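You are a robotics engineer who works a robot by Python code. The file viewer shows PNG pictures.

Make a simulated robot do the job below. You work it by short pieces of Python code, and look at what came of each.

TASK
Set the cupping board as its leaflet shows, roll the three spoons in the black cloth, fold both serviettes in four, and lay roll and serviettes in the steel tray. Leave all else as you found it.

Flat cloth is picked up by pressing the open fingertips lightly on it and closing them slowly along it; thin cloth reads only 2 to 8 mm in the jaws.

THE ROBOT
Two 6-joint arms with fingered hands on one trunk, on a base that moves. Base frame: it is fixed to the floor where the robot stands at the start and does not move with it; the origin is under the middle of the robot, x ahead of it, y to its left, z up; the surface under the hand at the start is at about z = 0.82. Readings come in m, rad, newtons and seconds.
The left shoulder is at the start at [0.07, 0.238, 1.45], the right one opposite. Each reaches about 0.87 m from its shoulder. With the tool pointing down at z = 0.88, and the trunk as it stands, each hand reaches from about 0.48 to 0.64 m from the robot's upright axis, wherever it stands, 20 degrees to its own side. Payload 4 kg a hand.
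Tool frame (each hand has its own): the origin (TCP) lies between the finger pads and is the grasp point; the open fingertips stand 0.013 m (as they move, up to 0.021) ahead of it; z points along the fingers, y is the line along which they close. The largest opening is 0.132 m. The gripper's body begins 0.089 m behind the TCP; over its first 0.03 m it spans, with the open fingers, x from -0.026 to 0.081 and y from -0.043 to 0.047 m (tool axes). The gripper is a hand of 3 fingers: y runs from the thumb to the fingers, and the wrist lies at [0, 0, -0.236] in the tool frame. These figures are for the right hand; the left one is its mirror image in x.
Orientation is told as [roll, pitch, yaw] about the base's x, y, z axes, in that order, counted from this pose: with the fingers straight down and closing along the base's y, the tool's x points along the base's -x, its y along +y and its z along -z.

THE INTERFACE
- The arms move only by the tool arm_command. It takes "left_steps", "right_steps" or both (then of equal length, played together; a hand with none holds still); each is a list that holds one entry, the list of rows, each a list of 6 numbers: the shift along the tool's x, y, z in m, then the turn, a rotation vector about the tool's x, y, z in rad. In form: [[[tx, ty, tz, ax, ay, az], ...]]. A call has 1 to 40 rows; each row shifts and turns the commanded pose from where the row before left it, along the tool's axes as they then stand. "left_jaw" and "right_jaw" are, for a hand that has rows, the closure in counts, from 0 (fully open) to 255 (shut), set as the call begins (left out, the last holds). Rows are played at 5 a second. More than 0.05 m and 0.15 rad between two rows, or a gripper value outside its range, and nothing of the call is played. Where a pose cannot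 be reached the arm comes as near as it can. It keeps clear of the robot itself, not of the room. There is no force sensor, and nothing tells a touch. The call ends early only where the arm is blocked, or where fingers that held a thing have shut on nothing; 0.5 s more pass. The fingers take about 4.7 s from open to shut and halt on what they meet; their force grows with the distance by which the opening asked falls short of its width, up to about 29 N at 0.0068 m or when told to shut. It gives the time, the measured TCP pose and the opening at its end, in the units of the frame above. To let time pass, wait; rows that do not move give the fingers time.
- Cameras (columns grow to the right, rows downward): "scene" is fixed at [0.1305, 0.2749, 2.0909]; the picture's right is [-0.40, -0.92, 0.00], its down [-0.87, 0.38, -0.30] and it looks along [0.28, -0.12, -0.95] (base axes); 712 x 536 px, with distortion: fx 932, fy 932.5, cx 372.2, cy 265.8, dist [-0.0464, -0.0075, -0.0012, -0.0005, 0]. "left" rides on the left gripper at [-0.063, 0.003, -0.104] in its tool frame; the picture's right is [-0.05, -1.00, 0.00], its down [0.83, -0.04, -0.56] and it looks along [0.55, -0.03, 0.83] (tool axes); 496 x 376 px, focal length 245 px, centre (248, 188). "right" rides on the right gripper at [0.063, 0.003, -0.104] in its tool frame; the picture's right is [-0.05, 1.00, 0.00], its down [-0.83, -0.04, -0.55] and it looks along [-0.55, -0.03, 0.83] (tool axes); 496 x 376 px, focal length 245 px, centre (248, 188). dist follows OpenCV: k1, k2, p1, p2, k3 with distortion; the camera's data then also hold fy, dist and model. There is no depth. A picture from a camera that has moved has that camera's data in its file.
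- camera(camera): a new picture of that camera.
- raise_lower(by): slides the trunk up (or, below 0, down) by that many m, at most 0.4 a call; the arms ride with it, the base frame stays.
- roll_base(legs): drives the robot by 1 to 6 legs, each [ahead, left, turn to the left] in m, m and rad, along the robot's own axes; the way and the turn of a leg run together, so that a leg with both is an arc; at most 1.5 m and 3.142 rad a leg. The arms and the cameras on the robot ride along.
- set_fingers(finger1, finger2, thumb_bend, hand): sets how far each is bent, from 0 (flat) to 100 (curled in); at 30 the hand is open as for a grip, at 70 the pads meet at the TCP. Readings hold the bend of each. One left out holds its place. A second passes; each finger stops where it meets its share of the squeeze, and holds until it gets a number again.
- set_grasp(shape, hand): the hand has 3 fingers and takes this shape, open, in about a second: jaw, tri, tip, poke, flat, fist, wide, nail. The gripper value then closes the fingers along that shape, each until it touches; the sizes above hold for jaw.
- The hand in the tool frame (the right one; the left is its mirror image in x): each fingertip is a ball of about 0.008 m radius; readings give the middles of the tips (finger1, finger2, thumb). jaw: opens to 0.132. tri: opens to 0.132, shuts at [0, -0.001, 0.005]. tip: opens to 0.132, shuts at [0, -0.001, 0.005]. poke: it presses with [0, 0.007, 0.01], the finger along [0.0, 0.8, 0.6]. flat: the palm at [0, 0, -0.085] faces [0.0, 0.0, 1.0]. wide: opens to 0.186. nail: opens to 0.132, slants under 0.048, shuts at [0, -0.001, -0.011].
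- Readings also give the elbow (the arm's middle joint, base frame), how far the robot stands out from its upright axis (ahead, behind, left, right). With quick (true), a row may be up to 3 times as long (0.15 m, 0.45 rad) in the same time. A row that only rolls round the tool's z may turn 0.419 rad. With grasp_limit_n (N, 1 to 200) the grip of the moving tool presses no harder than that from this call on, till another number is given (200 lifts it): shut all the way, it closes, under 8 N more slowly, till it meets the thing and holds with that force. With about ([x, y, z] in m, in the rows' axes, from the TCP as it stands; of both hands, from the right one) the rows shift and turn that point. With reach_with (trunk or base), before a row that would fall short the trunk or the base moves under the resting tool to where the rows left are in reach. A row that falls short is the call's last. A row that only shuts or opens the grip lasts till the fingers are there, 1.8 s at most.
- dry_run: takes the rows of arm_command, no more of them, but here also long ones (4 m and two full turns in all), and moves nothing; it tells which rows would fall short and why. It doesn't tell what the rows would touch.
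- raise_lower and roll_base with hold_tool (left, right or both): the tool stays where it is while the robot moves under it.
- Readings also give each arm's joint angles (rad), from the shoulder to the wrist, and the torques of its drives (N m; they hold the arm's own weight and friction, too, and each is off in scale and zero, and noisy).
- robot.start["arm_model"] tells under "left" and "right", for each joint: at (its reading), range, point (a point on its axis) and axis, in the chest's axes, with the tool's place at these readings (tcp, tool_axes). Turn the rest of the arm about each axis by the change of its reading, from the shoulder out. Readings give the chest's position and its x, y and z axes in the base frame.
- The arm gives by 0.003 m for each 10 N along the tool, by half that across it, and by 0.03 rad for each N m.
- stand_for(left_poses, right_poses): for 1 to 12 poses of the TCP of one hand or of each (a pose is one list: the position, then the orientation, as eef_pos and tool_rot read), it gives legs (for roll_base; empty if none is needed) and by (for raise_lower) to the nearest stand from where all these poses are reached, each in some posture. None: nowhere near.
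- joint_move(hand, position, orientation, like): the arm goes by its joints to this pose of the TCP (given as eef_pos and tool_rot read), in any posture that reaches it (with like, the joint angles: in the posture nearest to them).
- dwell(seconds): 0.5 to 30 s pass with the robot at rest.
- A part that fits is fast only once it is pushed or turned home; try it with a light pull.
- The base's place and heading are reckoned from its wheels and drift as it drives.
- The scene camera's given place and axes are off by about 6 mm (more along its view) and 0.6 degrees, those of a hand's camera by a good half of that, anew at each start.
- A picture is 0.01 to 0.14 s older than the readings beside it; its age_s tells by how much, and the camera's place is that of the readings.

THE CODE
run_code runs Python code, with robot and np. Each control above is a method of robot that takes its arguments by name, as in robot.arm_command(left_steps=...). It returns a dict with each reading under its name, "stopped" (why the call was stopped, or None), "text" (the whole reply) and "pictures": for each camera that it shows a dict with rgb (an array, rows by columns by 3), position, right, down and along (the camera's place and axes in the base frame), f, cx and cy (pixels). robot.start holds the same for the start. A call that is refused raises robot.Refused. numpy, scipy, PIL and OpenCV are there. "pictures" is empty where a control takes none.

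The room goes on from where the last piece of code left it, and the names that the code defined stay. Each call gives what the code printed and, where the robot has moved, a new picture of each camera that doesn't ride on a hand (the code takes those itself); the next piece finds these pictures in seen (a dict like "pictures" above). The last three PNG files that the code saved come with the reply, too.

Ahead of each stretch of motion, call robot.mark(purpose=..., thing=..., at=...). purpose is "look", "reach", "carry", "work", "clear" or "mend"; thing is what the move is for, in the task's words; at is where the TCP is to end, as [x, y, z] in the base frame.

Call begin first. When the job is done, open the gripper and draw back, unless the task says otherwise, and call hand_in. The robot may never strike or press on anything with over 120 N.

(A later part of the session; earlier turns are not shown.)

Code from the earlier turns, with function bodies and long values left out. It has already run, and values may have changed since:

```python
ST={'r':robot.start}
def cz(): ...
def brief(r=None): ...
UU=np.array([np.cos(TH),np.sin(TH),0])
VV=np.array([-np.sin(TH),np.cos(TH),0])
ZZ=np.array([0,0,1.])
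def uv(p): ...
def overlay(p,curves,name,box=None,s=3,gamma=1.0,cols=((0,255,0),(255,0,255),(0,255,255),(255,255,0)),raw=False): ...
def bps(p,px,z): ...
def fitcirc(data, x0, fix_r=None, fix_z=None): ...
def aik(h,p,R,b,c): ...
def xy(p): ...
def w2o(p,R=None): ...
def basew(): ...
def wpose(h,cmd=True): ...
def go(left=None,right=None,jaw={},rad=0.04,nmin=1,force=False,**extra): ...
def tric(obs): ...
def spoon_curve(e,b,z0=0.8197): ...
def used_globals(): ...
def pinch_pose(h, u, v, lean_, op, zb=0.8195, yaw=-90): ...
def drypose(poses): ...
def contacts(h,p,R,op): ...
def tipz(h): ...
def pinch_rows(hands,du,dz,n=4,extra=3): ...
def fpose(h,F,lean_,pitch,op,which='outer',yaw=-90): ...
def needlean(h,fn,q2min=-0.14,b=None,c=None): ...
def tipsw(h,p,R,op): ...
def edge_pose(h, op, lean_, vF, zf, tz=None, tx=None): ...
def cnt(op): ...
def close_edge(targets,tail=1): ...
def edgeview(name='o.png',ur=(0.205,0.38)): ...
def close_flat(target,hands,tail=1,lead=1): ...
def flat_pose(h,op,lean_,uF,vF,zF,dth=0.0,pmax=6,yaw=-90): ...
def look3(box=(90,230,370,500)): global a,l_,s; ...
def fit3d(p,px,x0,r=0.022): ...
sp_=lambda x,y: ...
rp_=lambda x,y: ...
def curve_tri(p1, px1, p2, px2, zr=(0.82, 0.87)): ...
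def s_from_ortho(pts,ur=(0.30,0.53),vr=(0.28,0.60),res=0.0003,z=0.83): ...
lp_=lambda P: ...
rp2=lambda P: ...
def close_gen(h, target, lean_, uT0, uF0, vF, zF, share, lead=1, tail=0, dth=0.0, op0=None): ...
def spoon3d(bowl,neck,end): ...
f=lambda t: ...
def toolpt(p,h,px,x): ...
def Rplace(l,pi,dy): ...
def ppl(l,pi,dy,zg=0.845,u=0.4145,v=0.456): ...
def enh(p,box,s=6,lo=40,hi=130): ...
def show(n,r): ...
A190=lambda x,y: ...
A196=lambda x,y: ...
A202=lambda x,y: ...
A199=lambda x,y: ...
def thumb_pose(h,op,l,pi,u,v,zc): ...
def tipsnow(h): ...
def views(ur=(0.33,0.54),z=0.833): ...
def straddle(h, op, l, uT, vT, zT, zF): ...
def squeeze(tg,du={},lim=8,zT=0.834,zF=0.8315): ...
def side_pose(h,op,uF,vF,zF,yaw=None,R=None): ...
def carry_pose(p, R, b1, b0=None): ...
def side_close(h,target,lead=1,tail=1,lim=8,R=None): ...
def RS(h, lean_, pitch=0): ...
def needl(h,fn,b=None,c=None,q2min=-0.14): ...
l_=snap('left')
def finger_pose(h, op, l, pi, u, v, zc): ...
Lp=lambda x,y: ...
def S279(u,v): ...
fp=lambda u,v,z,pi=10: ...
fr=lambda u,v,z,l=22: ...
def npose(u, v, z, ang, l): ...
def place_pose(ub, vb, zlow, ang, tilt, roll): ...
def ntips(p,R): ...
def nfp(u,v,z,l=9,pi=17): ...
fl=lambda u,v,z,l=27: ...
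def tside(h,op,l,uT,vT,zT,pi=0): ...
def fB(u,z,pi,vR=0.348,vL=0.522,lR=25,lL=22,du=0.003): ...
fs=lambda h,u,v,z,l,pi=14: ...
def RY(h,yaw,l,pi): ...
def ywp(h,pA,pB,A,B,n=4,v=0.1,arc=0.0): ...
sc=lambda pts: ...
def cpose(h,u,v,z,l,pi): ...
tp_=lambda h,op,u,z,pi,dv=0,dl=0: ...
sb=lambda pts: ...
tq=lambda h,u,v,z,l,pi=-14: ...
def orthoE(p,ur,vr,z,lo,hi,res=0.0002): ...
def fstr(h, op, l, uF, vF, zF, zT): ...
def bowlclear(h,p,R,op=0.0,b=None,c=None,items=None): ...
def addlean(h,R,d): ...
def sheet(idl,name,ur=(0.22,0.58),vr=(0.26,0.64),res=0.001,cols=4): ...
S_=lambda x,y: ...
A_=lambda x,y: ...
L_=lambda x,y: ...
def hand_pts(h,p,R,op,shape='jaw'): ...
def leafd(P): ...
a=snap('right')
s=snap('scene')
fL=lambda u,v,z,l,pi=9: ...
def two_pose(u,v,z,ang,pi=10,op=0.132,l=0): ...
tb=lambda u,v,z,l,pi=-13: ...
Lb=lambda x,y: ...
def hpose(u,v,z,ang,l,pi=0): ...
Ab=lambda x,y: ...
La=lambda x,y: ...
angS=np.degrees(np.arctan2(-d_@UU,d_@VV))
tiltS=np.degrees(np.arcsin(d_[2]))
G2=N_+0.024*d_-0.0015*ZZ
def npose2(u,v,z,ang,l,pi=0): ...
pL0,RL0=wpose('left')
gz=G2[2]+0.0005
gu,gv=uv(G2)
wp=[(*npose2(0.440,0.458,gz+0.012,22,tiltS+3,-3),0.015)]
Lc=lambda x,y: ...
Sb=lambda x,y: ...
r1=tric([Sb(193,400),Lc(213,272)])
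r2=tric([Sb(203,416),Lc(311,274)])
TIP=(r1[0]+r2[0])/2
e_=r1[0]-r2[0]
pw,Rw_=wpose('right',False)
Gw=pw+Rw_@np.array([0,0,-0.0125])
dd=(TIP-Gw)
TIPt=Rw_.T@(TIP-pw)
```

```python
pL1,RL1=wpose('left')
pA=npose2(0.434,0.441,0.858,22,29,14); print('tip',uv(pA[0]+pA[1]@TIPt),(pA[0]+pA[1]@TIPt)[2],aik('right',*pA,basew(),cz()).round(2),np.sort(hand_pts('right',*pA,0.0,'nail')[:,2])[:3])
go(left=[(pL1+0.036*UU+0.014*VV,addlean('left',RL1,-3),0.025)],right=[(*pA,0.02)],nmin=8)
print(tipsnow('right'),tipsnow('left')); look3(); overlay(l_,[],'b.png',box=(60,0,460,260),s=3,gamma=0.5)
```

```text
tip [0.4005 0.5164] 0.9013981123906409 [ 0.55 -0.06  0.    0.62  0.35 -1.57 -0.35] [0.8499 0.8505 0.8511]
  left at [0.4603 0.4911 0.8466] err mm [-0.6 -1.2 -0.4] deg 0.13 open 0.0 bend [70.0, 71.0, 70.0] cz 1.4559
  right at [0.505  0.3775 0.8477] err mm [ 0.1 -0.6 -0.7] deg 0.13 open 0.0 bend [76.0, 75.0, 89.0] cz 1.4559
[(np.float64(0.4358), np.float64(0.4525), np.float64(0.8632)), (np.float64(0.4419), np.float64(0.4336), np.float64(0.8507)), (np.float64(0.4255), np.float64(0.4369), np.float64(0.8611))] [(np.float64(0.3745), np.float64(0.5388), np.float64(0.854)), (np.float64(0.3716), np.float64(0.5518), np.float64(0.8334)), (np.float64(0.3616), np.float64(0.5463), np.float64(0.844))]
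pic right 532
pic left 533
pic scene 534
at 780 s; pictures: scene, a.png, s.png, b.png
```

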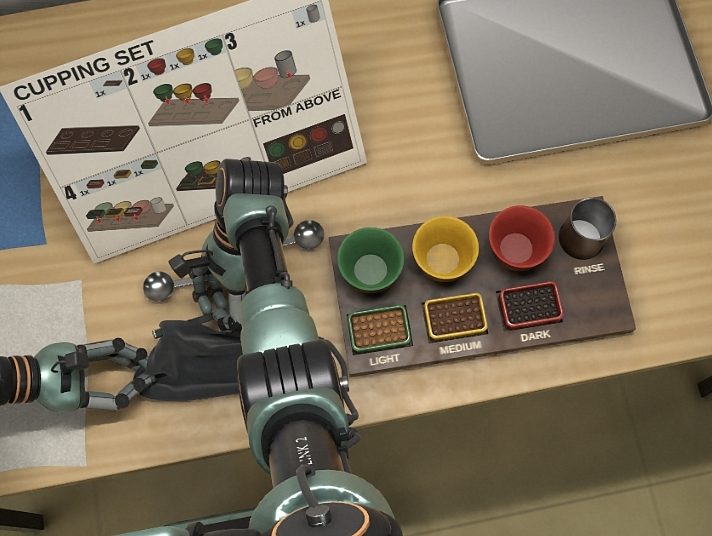

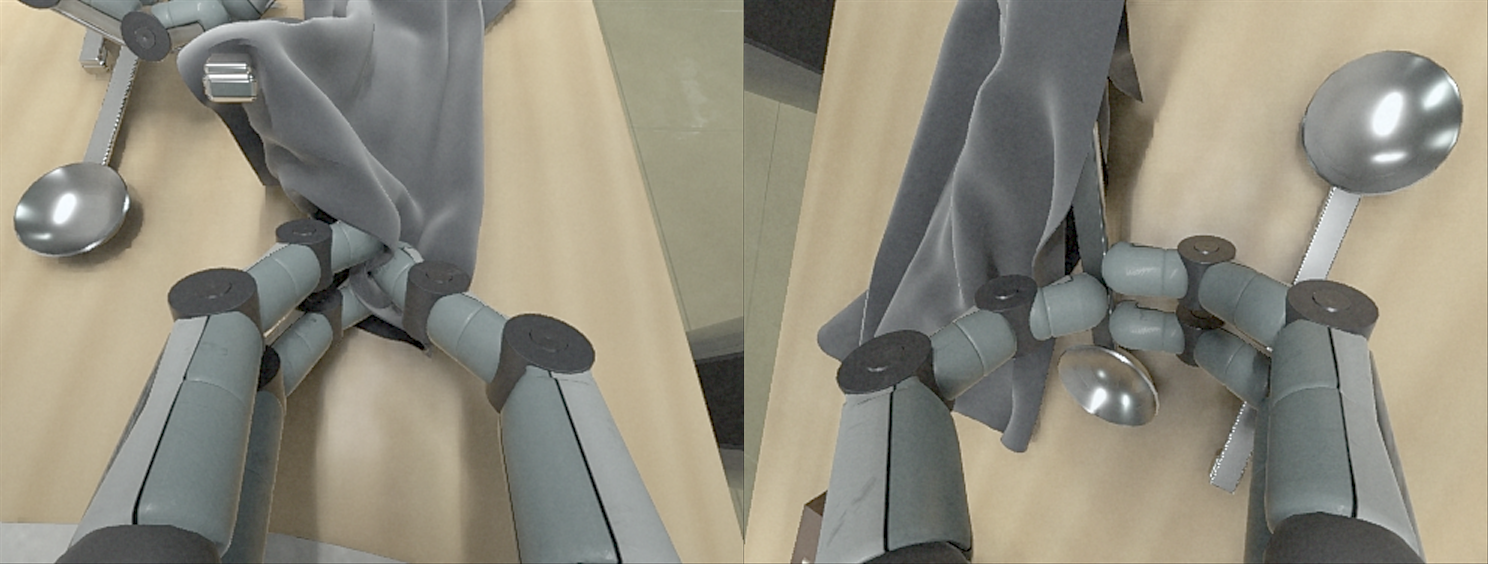

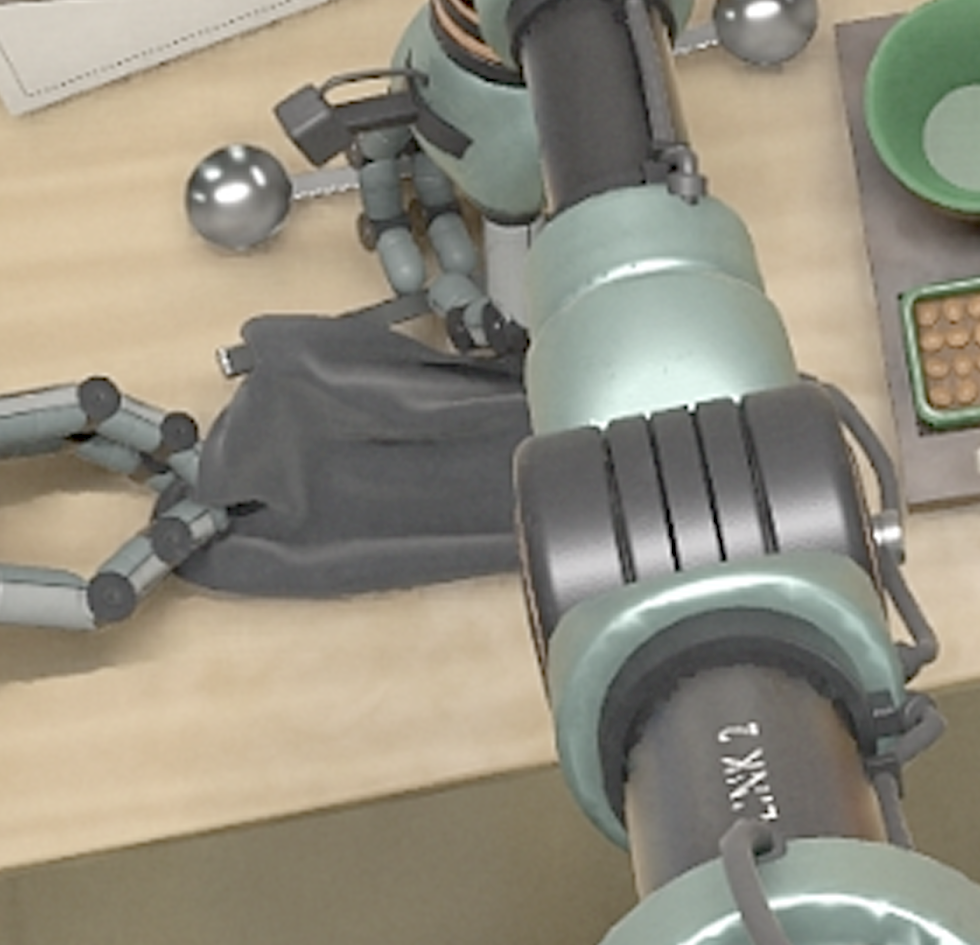

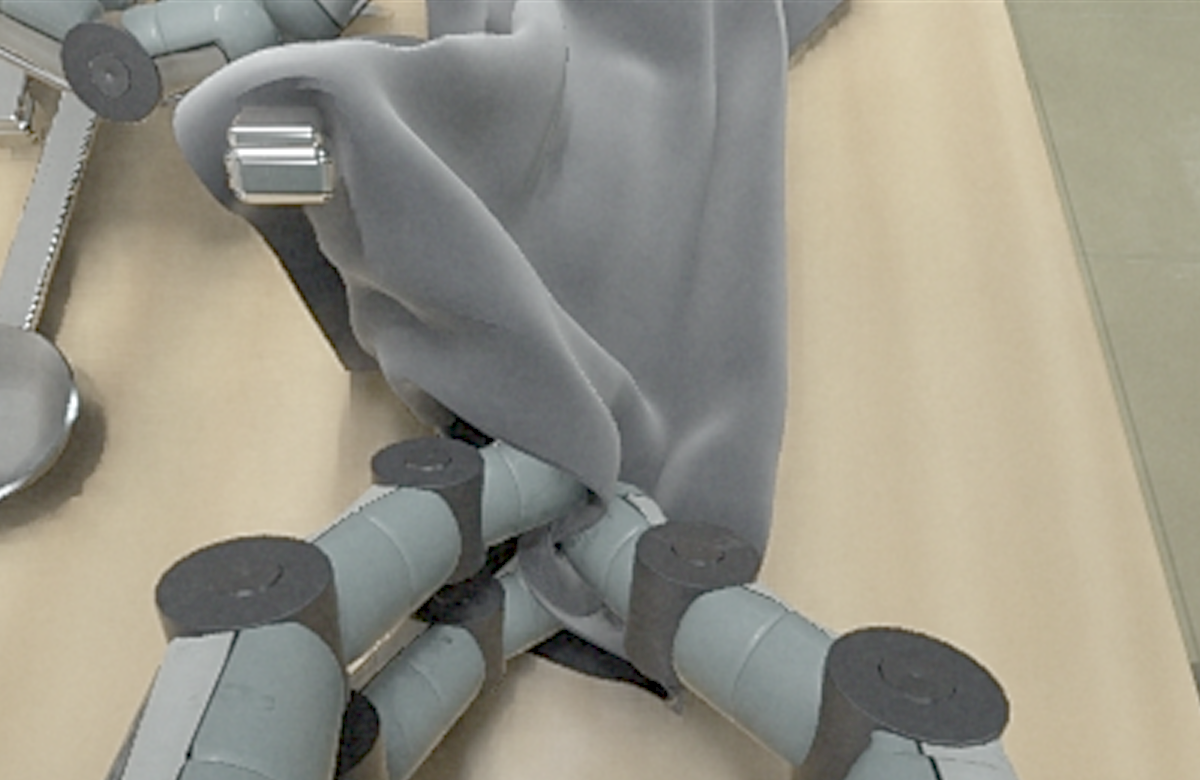

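```python
pL2,RL2_=wpose('left')
go(left=[(pL2+0.018*UU+0.012*VV,RL2_,0.02),(pL2+0.018*UU+0.034*VV,RL2_,0.012)],rad=0.005)
print(tipsnow('right'),ST['r']['right_opening']); look3(); overlay(l_,[],'b.png',box=(60,0,460,260),s=3,gamma=0.5)
```

```text
STOPPED stopped in row 1 (right hand): the held thing left the tool; the commanded pose is now the measured one
  left at [0.4627 0.4925 0.8466] err mm [-21.5 -30.4  -0.4] deg 0.08 open 0.0 bend [70.0, 71.0, 70.0] cz 1.4559
[(np.float64(0.4329), np.float64(0.4524), np.float64(0.8615)), (np.float64(0.4391), np.float64(0.4323), np.float64(0.8505)), (np.float64(0.4274), np.float64(0.4386), np.float64(0.8593))] 0.0
pic right 535
pic left 536
pic scene 537
at 784 s; pictures: scene, a.png, s.png, b.png
```

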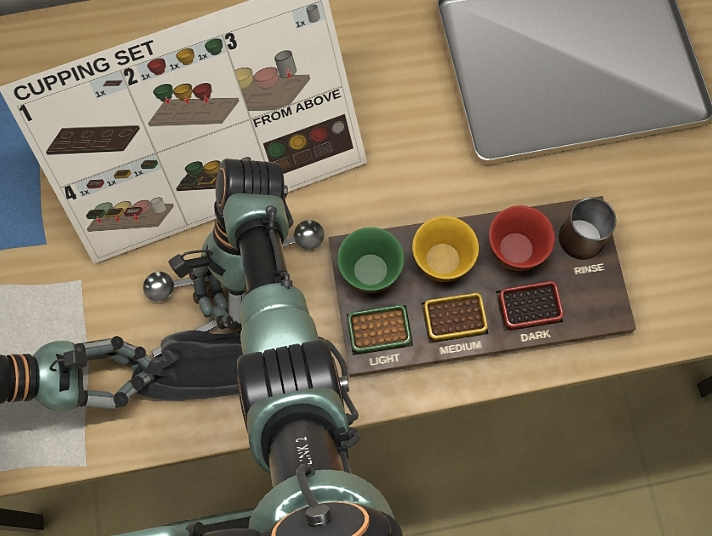

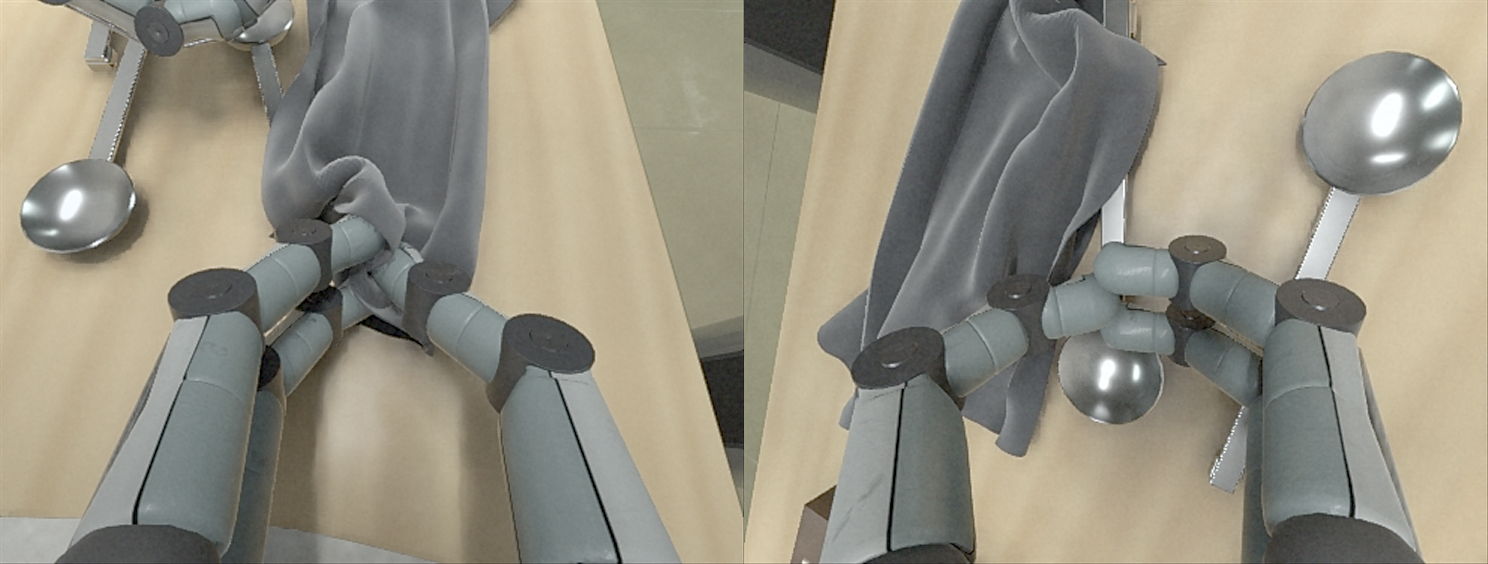

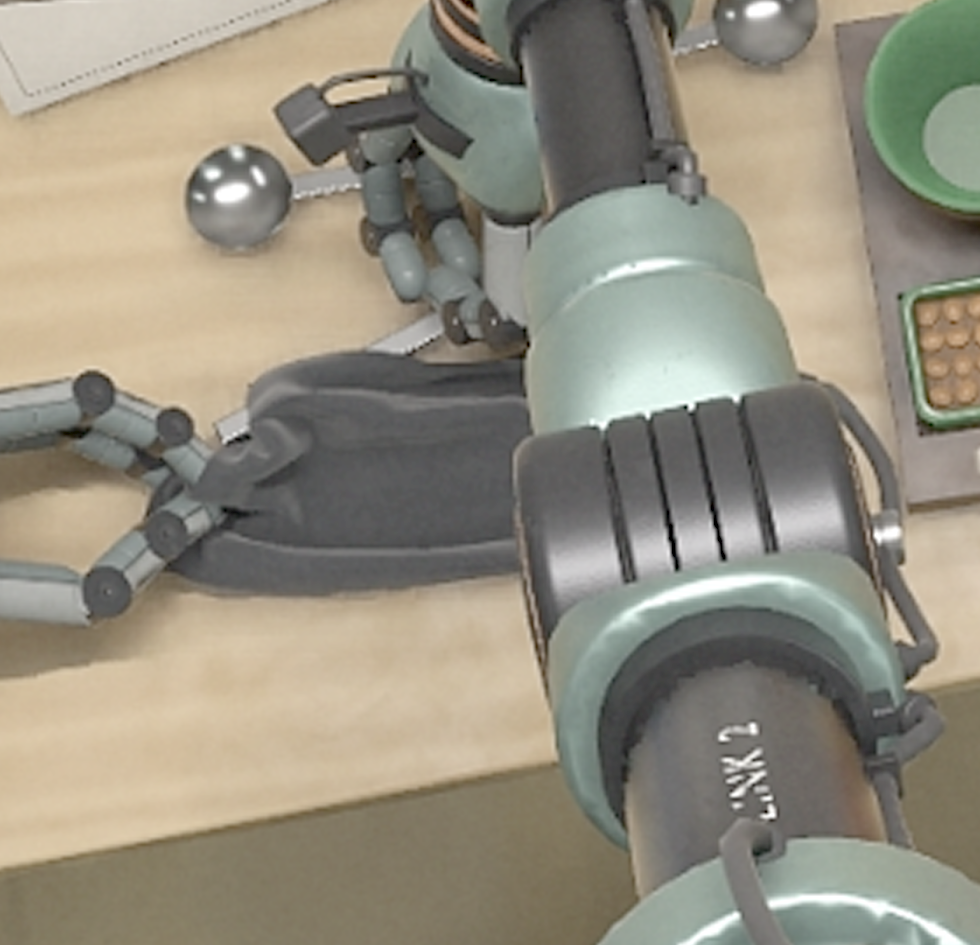

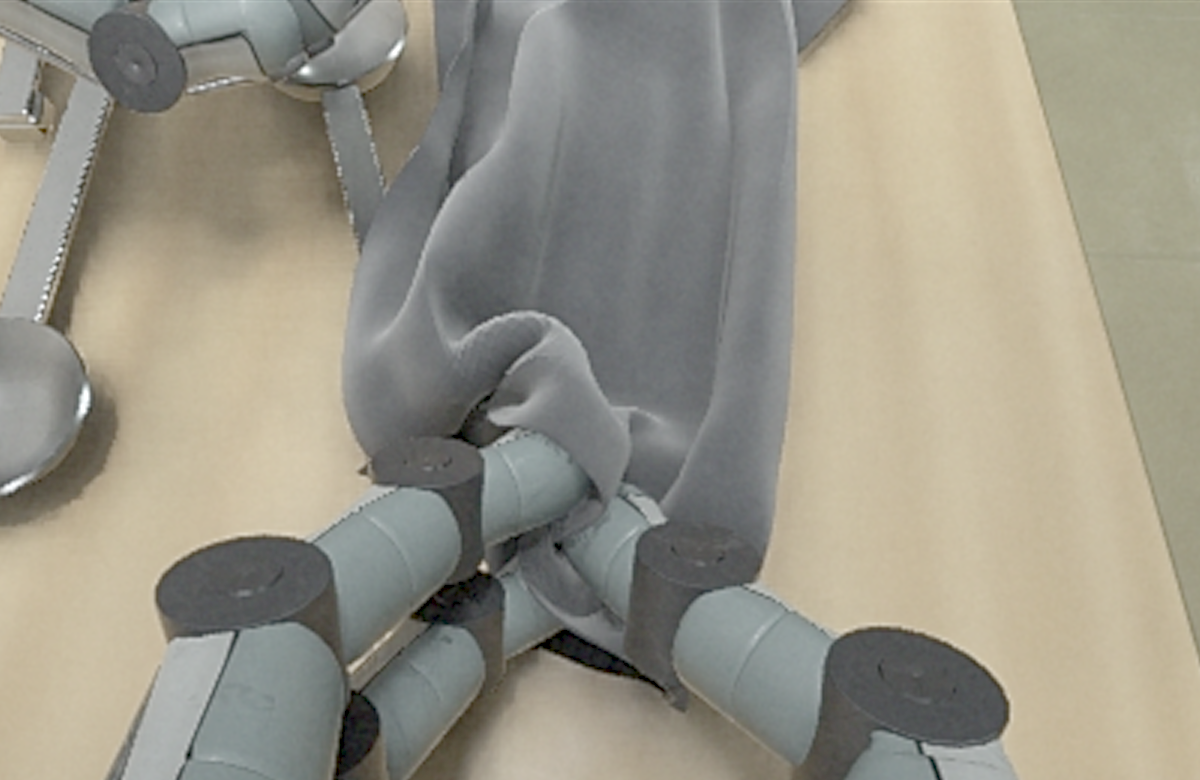

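```python
pts=np.array([(1059,372),(1068,400),(1090,419),(1115,423),(1143,412),(1160,388),(1162,365),(1064,350)],float); pts[:,0]-=744; pts/=1.5
Pb=bps(a,pts,0.830); xb=fitcirc([(a,pts)],np.r_[Pb.mean(0),0.022],fix_z=0.830); print(uv(xb[:3]),xb)
Tp=bps(s,sc([(219,433)]),0.829)[0]; print('tip',uv(Tp),np.linalg.norm(xy(Tp)-xy(xb)))
Bc=xy(xb); t2=(xy(Tp)-Bc)/np.linalg.norm(xy(Tp)-Bc); ang2=np.degrees(np.arctan2(-t2@UU,t2@VV)); print(ang2)
def tiltpose(th,l=None,press=0.0,off=0.007):
    T=np.radians(th); Rb=0.0286
    x=Rb*T-0.0183*np.sin(T)+off*np.cos(T)+0.008*np.sin(T); z=Rb-0.0183*np.cos(T)-off*np.sin(T)+0.008*np.cos(T)
    P=Bc-t2*x; return npose2(*uv(P),0.8197+z-press,ang2,th if l is None else l,0)
for th in (10,18,26): print(th,aik('right',*tiltpose(th),basew(),cz()).round(2))
overlay(a,[spoon_curve(Bc+0.139*t2,Bc)],'a.png',s=2,gamma=0.55); print(ST['r']['right_fingertips'],tipsnow('left'))
```

```text
fit [0.5148 0.3006 0.83   0.0214] inl 1.0
[0.437  0.4055] [0.5148 0.3006 0.83   0.0214]
tip [0.3958 0.5372] 0.1380440954084084
17.363959795257436
10 [ 0.22 -0.07  0.    1.14  0.1  -1.42 -0.3 ]
18 [ 0.27 -0.01  0.    1.06  0.3  -1.43 -0.36]
26 [ 0.33  0.05  0.    0.93  0.48 -1.43 -0.43]
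[[0.0123, 0.0023, -0.0105], [-0.0114, 0.0032, -0.0109], [0.0007, -0.0072, -0.0116]] [(np.float64(0.3762), np.float64(0.5393), np.float64(0.8535)), (np.float64(0.3734), np.float64(0.5523), np.float64(0.833)), (np.float64(0.3634), np.float64(0.5468), np.float64(0.8435))]
at 784 s; pictures: a.png
```

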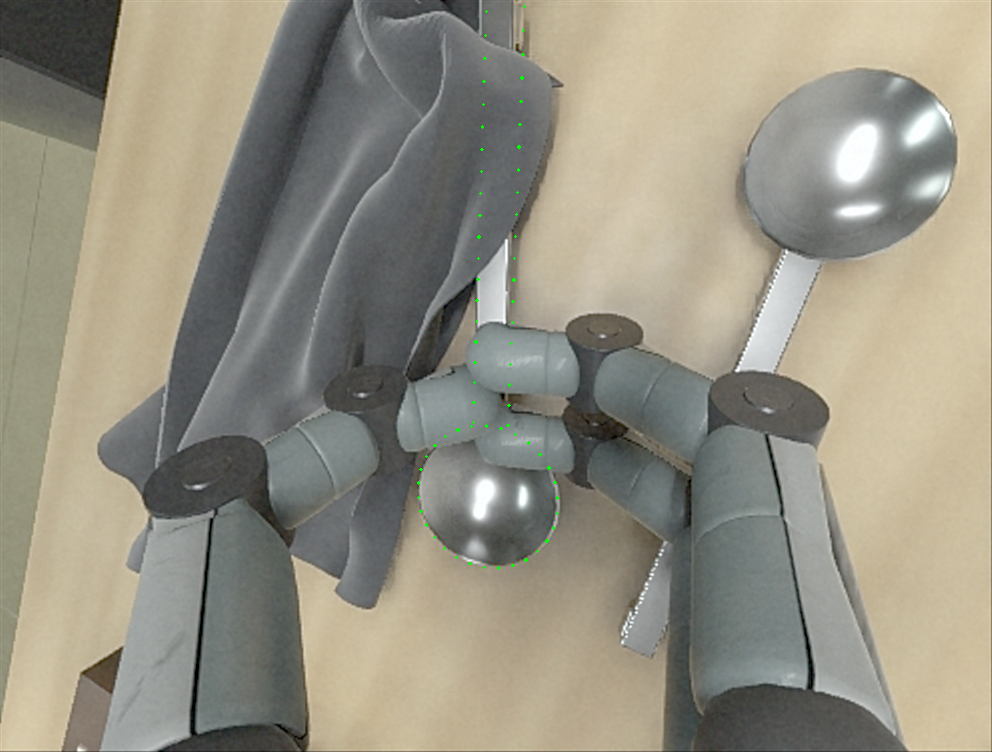

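```python
def tp2(th,press=0.0,l=None,dz=0):
    p,R=tiltpose(th,l,press); return p-0.003*R[:,1]+dz*ZZ,R
pL3,RL3_=wpose('left')
wr=[(*tp2(6,dz=0.016),0.06),(*tp2(6,0.0),0.025),(*tp2(14,0.002),0.01),(*tp2(26,0.0035),0.01)]
wl=[(pL3+0.012*UU+0.018*VV,addlean('left',RL3_,-4),0.04)]
robot.mark(purpose='mend',thing='spoon 2 (free its tip from the cloth)',at=[float(x) for x in w2o(wr[-1][0])])
go(left=wl,right=wr[:1])
go(right=wr[1:],rad=0.002)
print(tipsnow('right'),tipsnow('left')); look3(); overlay(l_,[],'b.png',box=(60,0,460,260),s=3,gamma=0.5)
```

```text
left at [0.4779 0.5081 0.8466] err mm [ 0.4 -0.2  0. ] deg 0.16 open 0.0 bend [70.0, 71.0, 70.0] cz 1.4559
  right at [0.5039 0.3296 0.8424] err mm [ 0.2 -0.1  0.3] deg 0.14 open 0.0 bend [77.0, 77.0, 88.0] cz 1.4559
  right at [0.5048 0.3267 0.8244] err mm [ 0.8 -0.9  2.1] deg 0.34 open 0.0 bend [78.0, 78.0, 89.0] cz 1.4559
[(np.float64(0.4374), np.float64(0.4012), np.float64(0.8392)), (np.float64(0.4429), np.float64(0.3795), np.float64(0.8287)), (np.float64(0.434), np.float64(0.3884), np.float64(0.8353))] [(np.float64(0.3882), np.float64(0.5568), np.float64(0.8527)), (np.float64(0.3854), np.float64(0.5713), np.float64(0.8331)), (np.float64(0.3754), np.float64(0.565), np.float64(0.8433))]
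pic right 538
pic left 539
pic scene 540
at 789 s; pictures: scene, a.png, s.png, b.png
```

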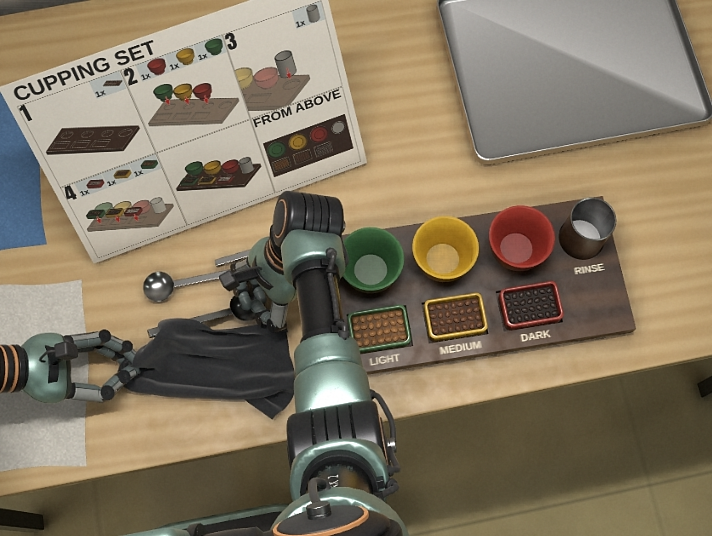

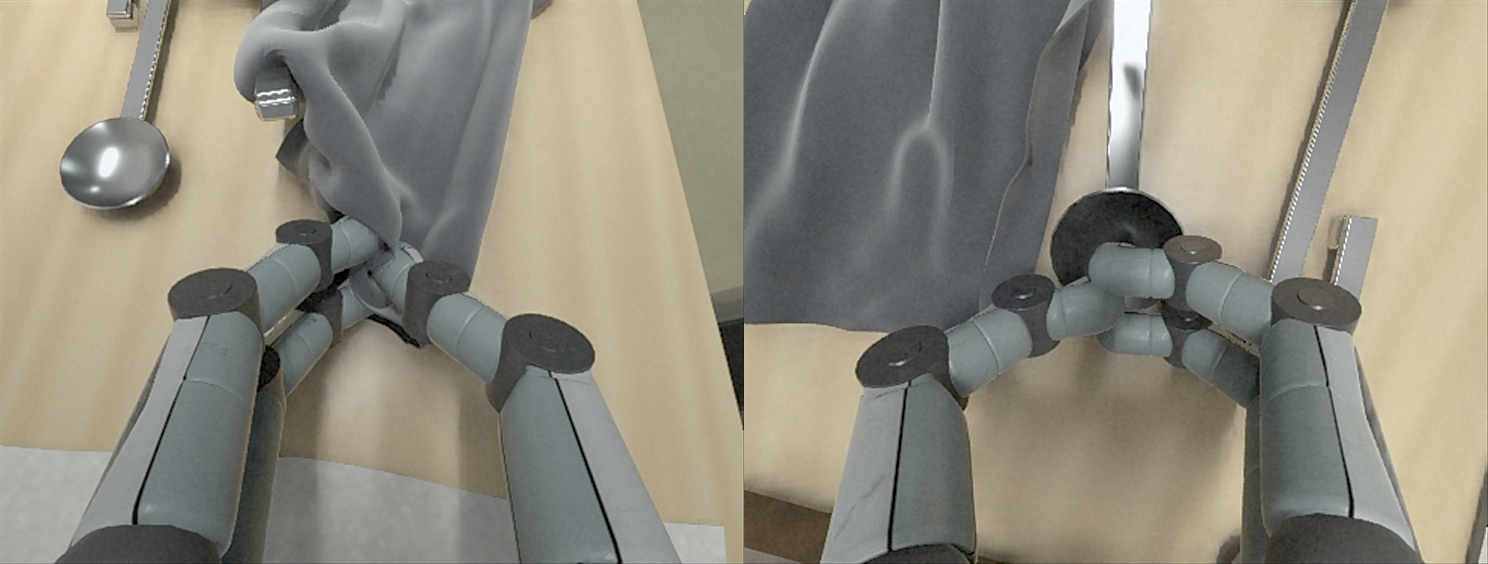

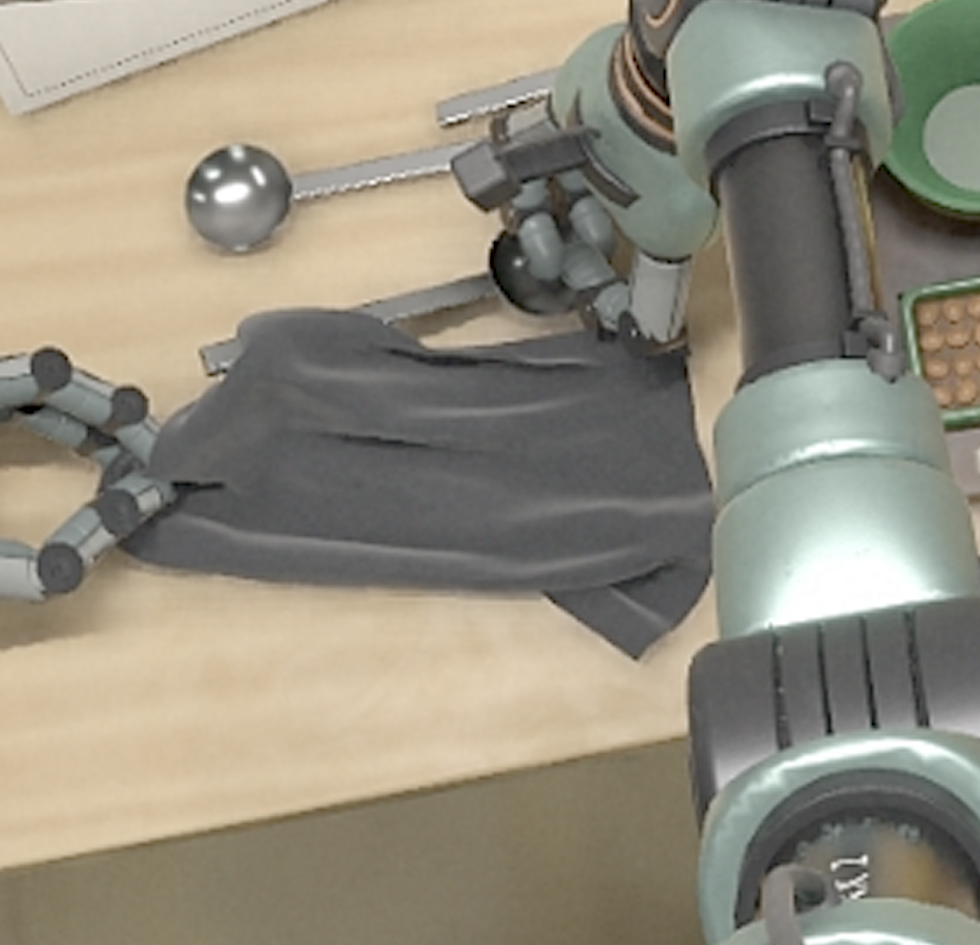

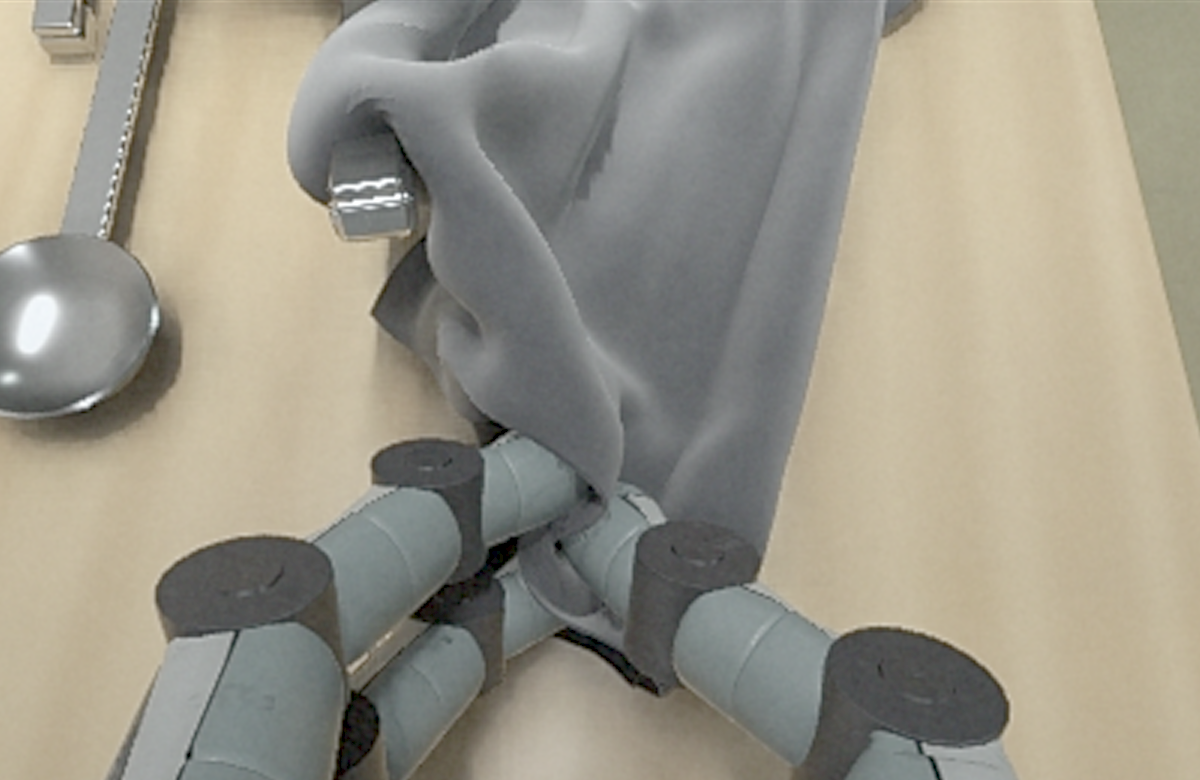

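```python
pL4,RL4_=wpose('left')
go(left=[(pL4+0.010*UU+0.018*VV,RL4_,0.012)])
look3(); overlay(l_,[],'b.png',box=(60,0,460,260),s=3,gamma=0.5)
```

```text
left at [0.49   0.5243 0.8464] err mm [-0.3 -0.1 -0.2] deg 0.21 open 0.0 bend [70.0, 71.0, 70.0] cz 1.4559
pic right 541
pic left 542
pic scene 543
at 791 s; pictures: scene, a.png, s.png, b.png
```

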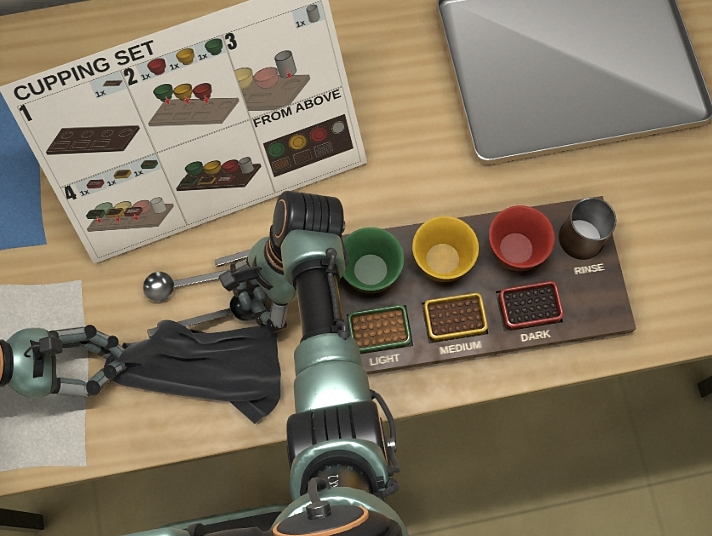

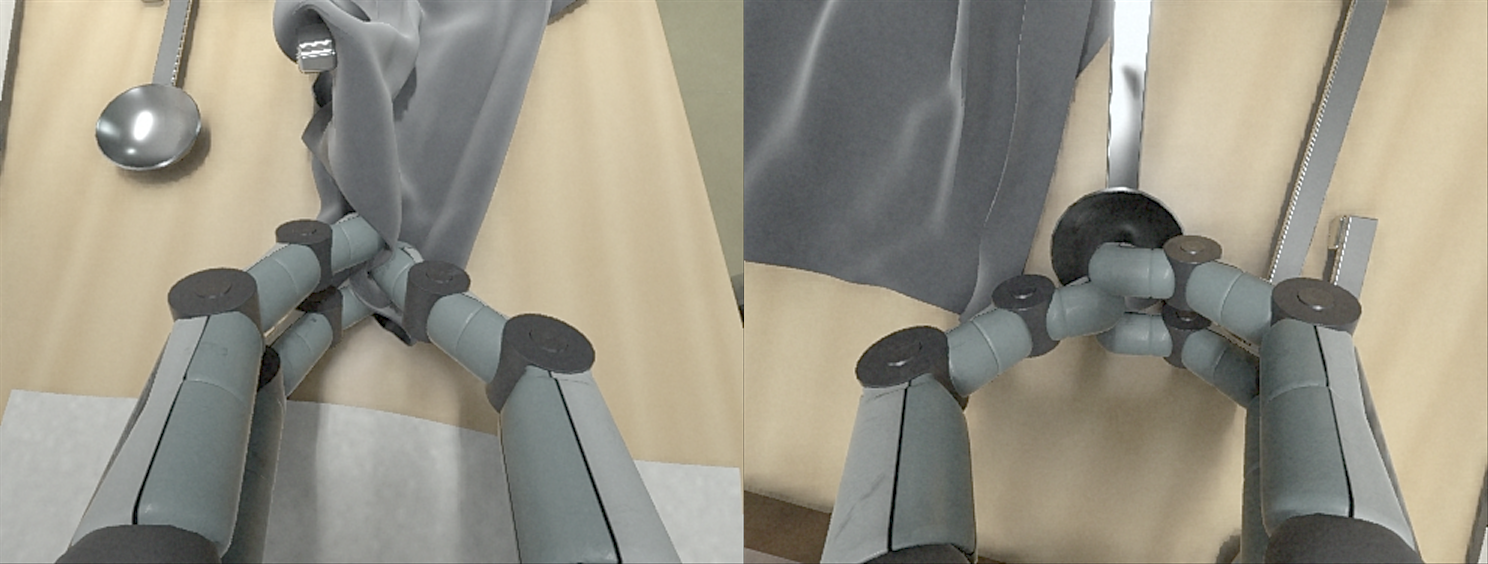

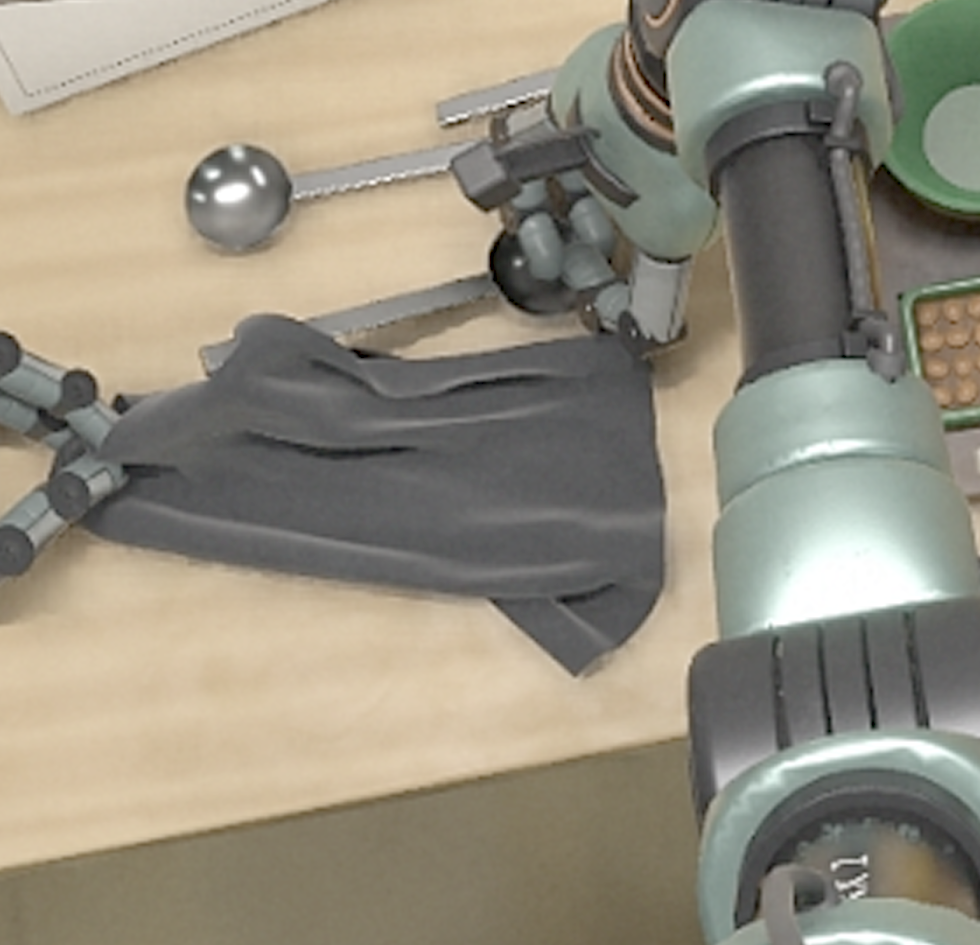

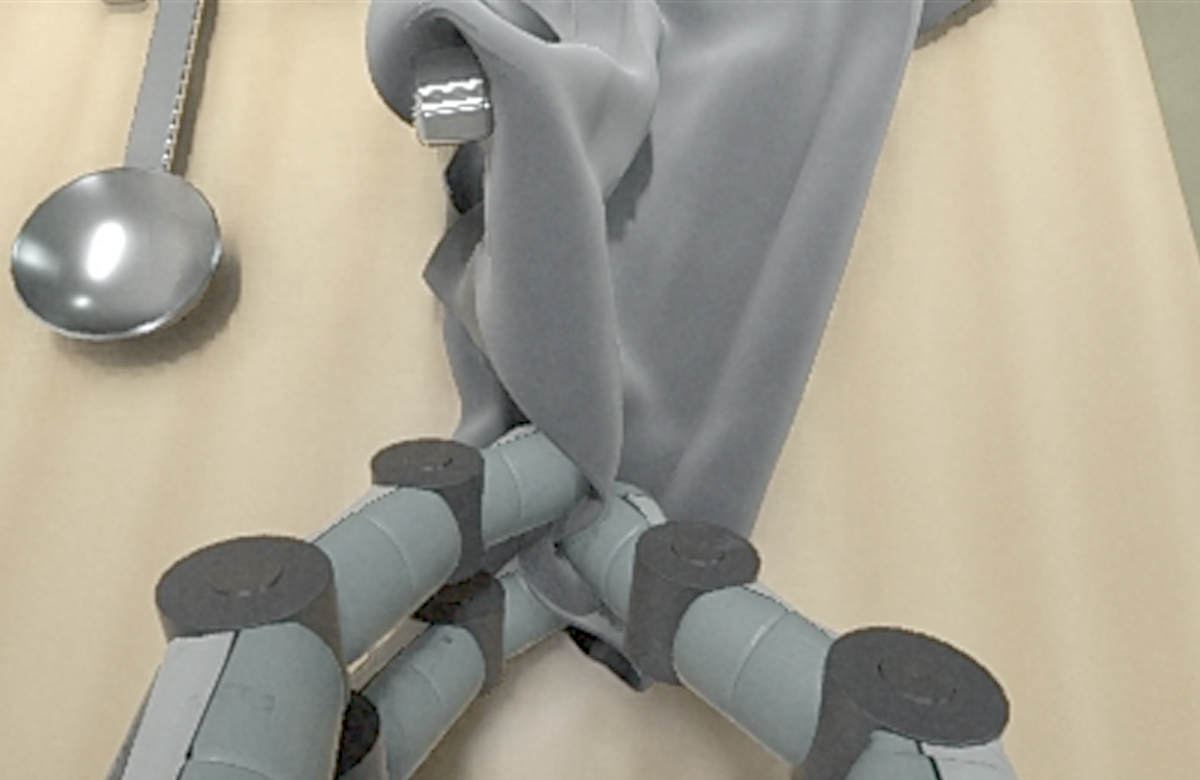

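```python
pL4,RL4_=wpose('left')
go(left=[(pL4+0.016*UU+0.014*VV,RL4_,0.012)])
look3(); overlay(l_,[],'b.png',box=(120,0,420,220),s=4,gamma=0.5)
```

```text
left at [0.5088 0.5358 0.8472] err mm [0.4 0.2 0.6] deg 0.21 open 0.0 bend [70.0, 71.0, 70.0] cz 1.4559
pic right 544
pic left 545
pic scene 546
at 794 s; pictures: scene, a.png, s.png, b.png
```

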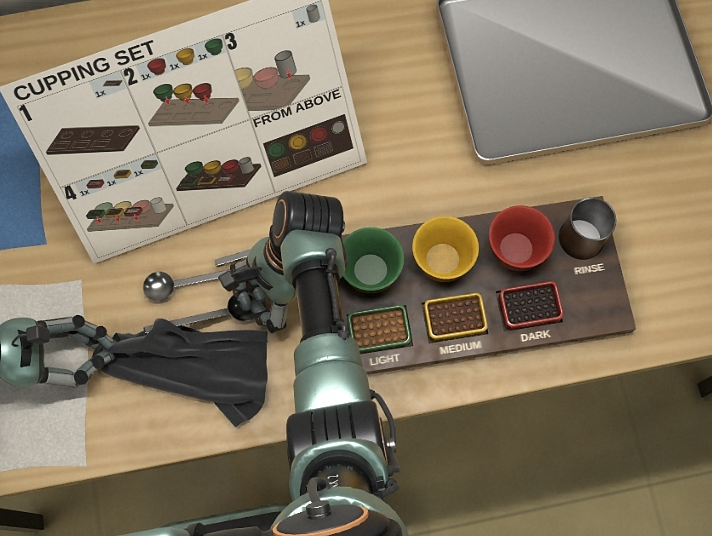

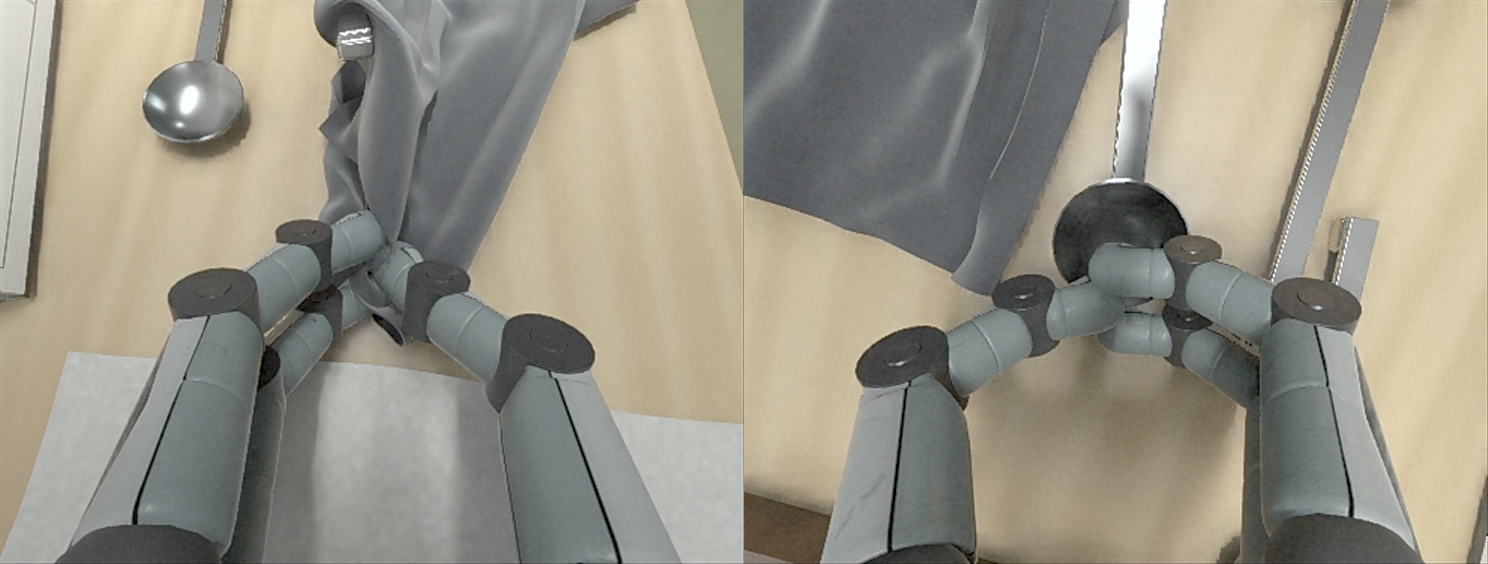

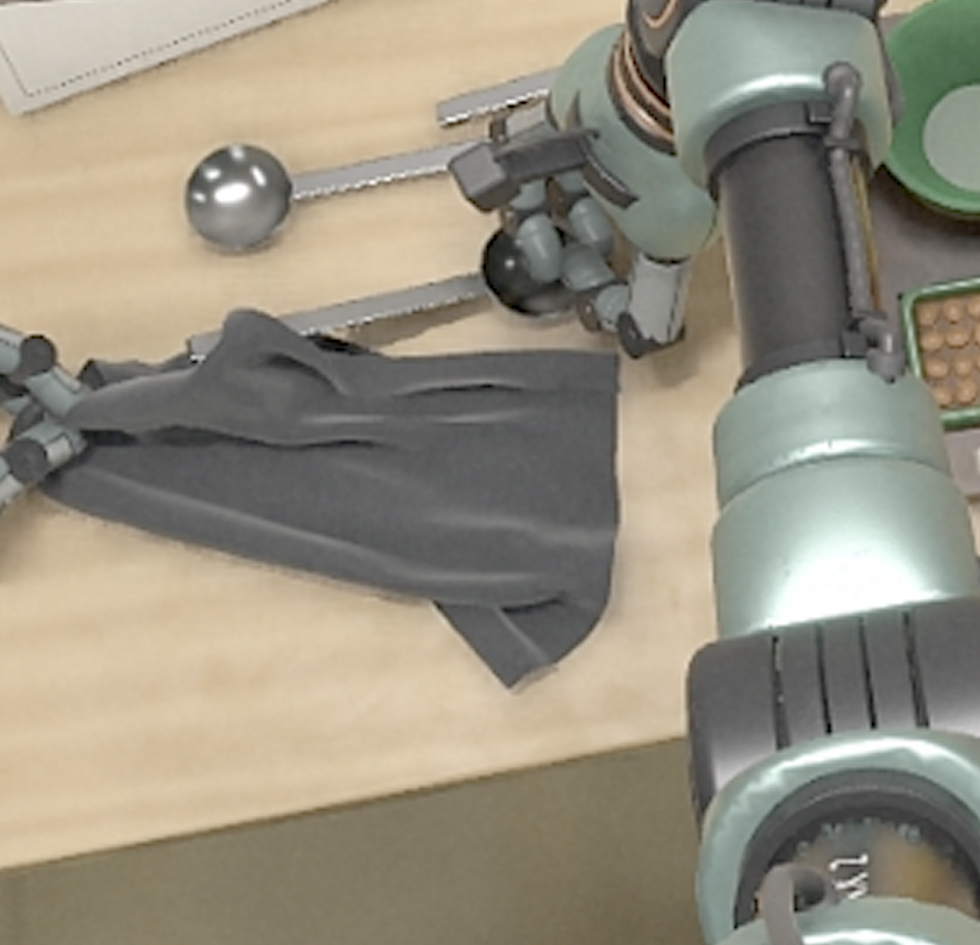

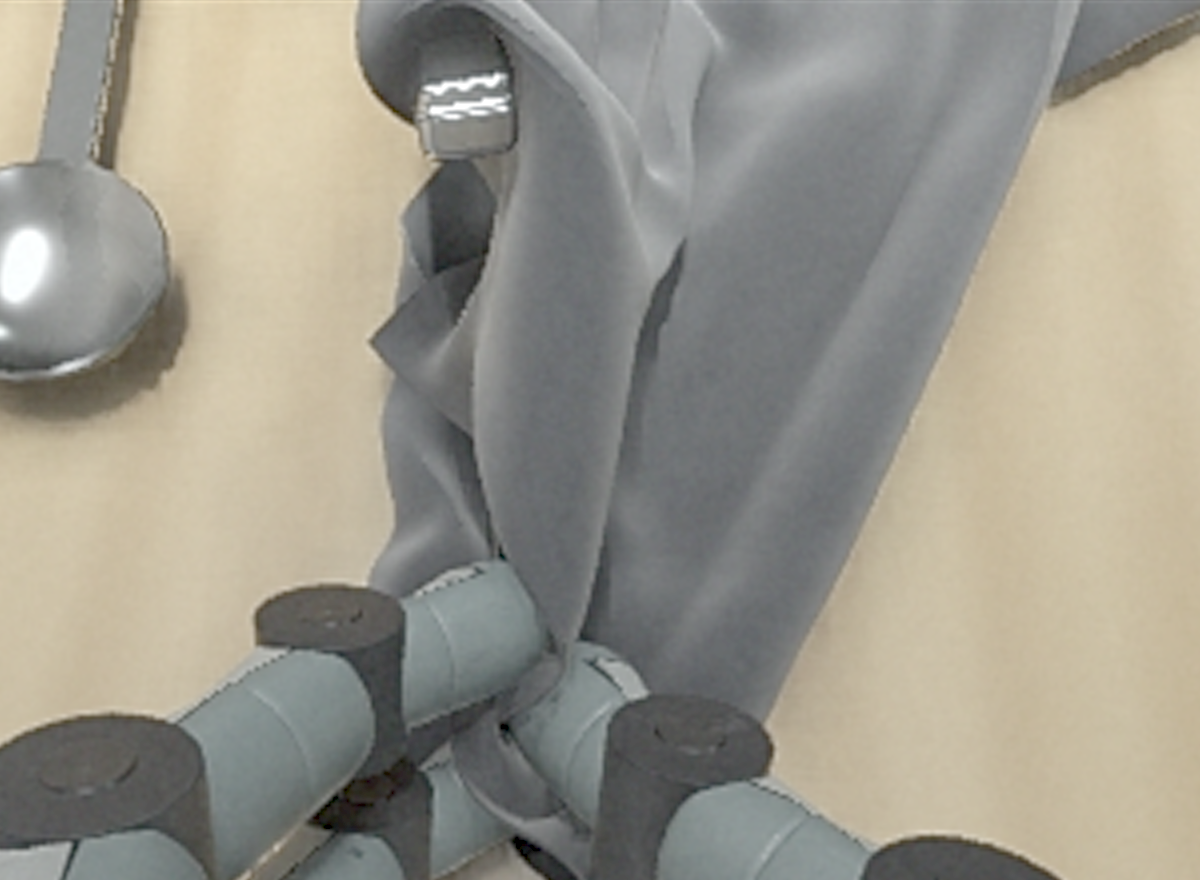

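```python
look3()
brief()
```

```text
pic right 547
pic left 548
pic scene 549
t 793.1 stopped None base [0.0785, 0.5668, -0.165] cz 1.4559 out [0.54, 0.27, 0.29, 0.32]
  left [0.5088, 0.5358, 0.8472] [0.04, -0.873, -1.773] open 0.0 bend [70.0, 71.0, 70.0] q [0.124, -0.031, 0.0, 1.077, 0.881, -1.311, -0.305]
  right [0.5046, 0.327, 0.8238] [0.005, 0.45, -1.429] open 0.0 bend [77.0, 78.0, 89.0] q [0.3, 0.051, 0.0, 0.97, 0.478, -1.436, -0.429]
at 794 s; pictures: a.png, s.png
```

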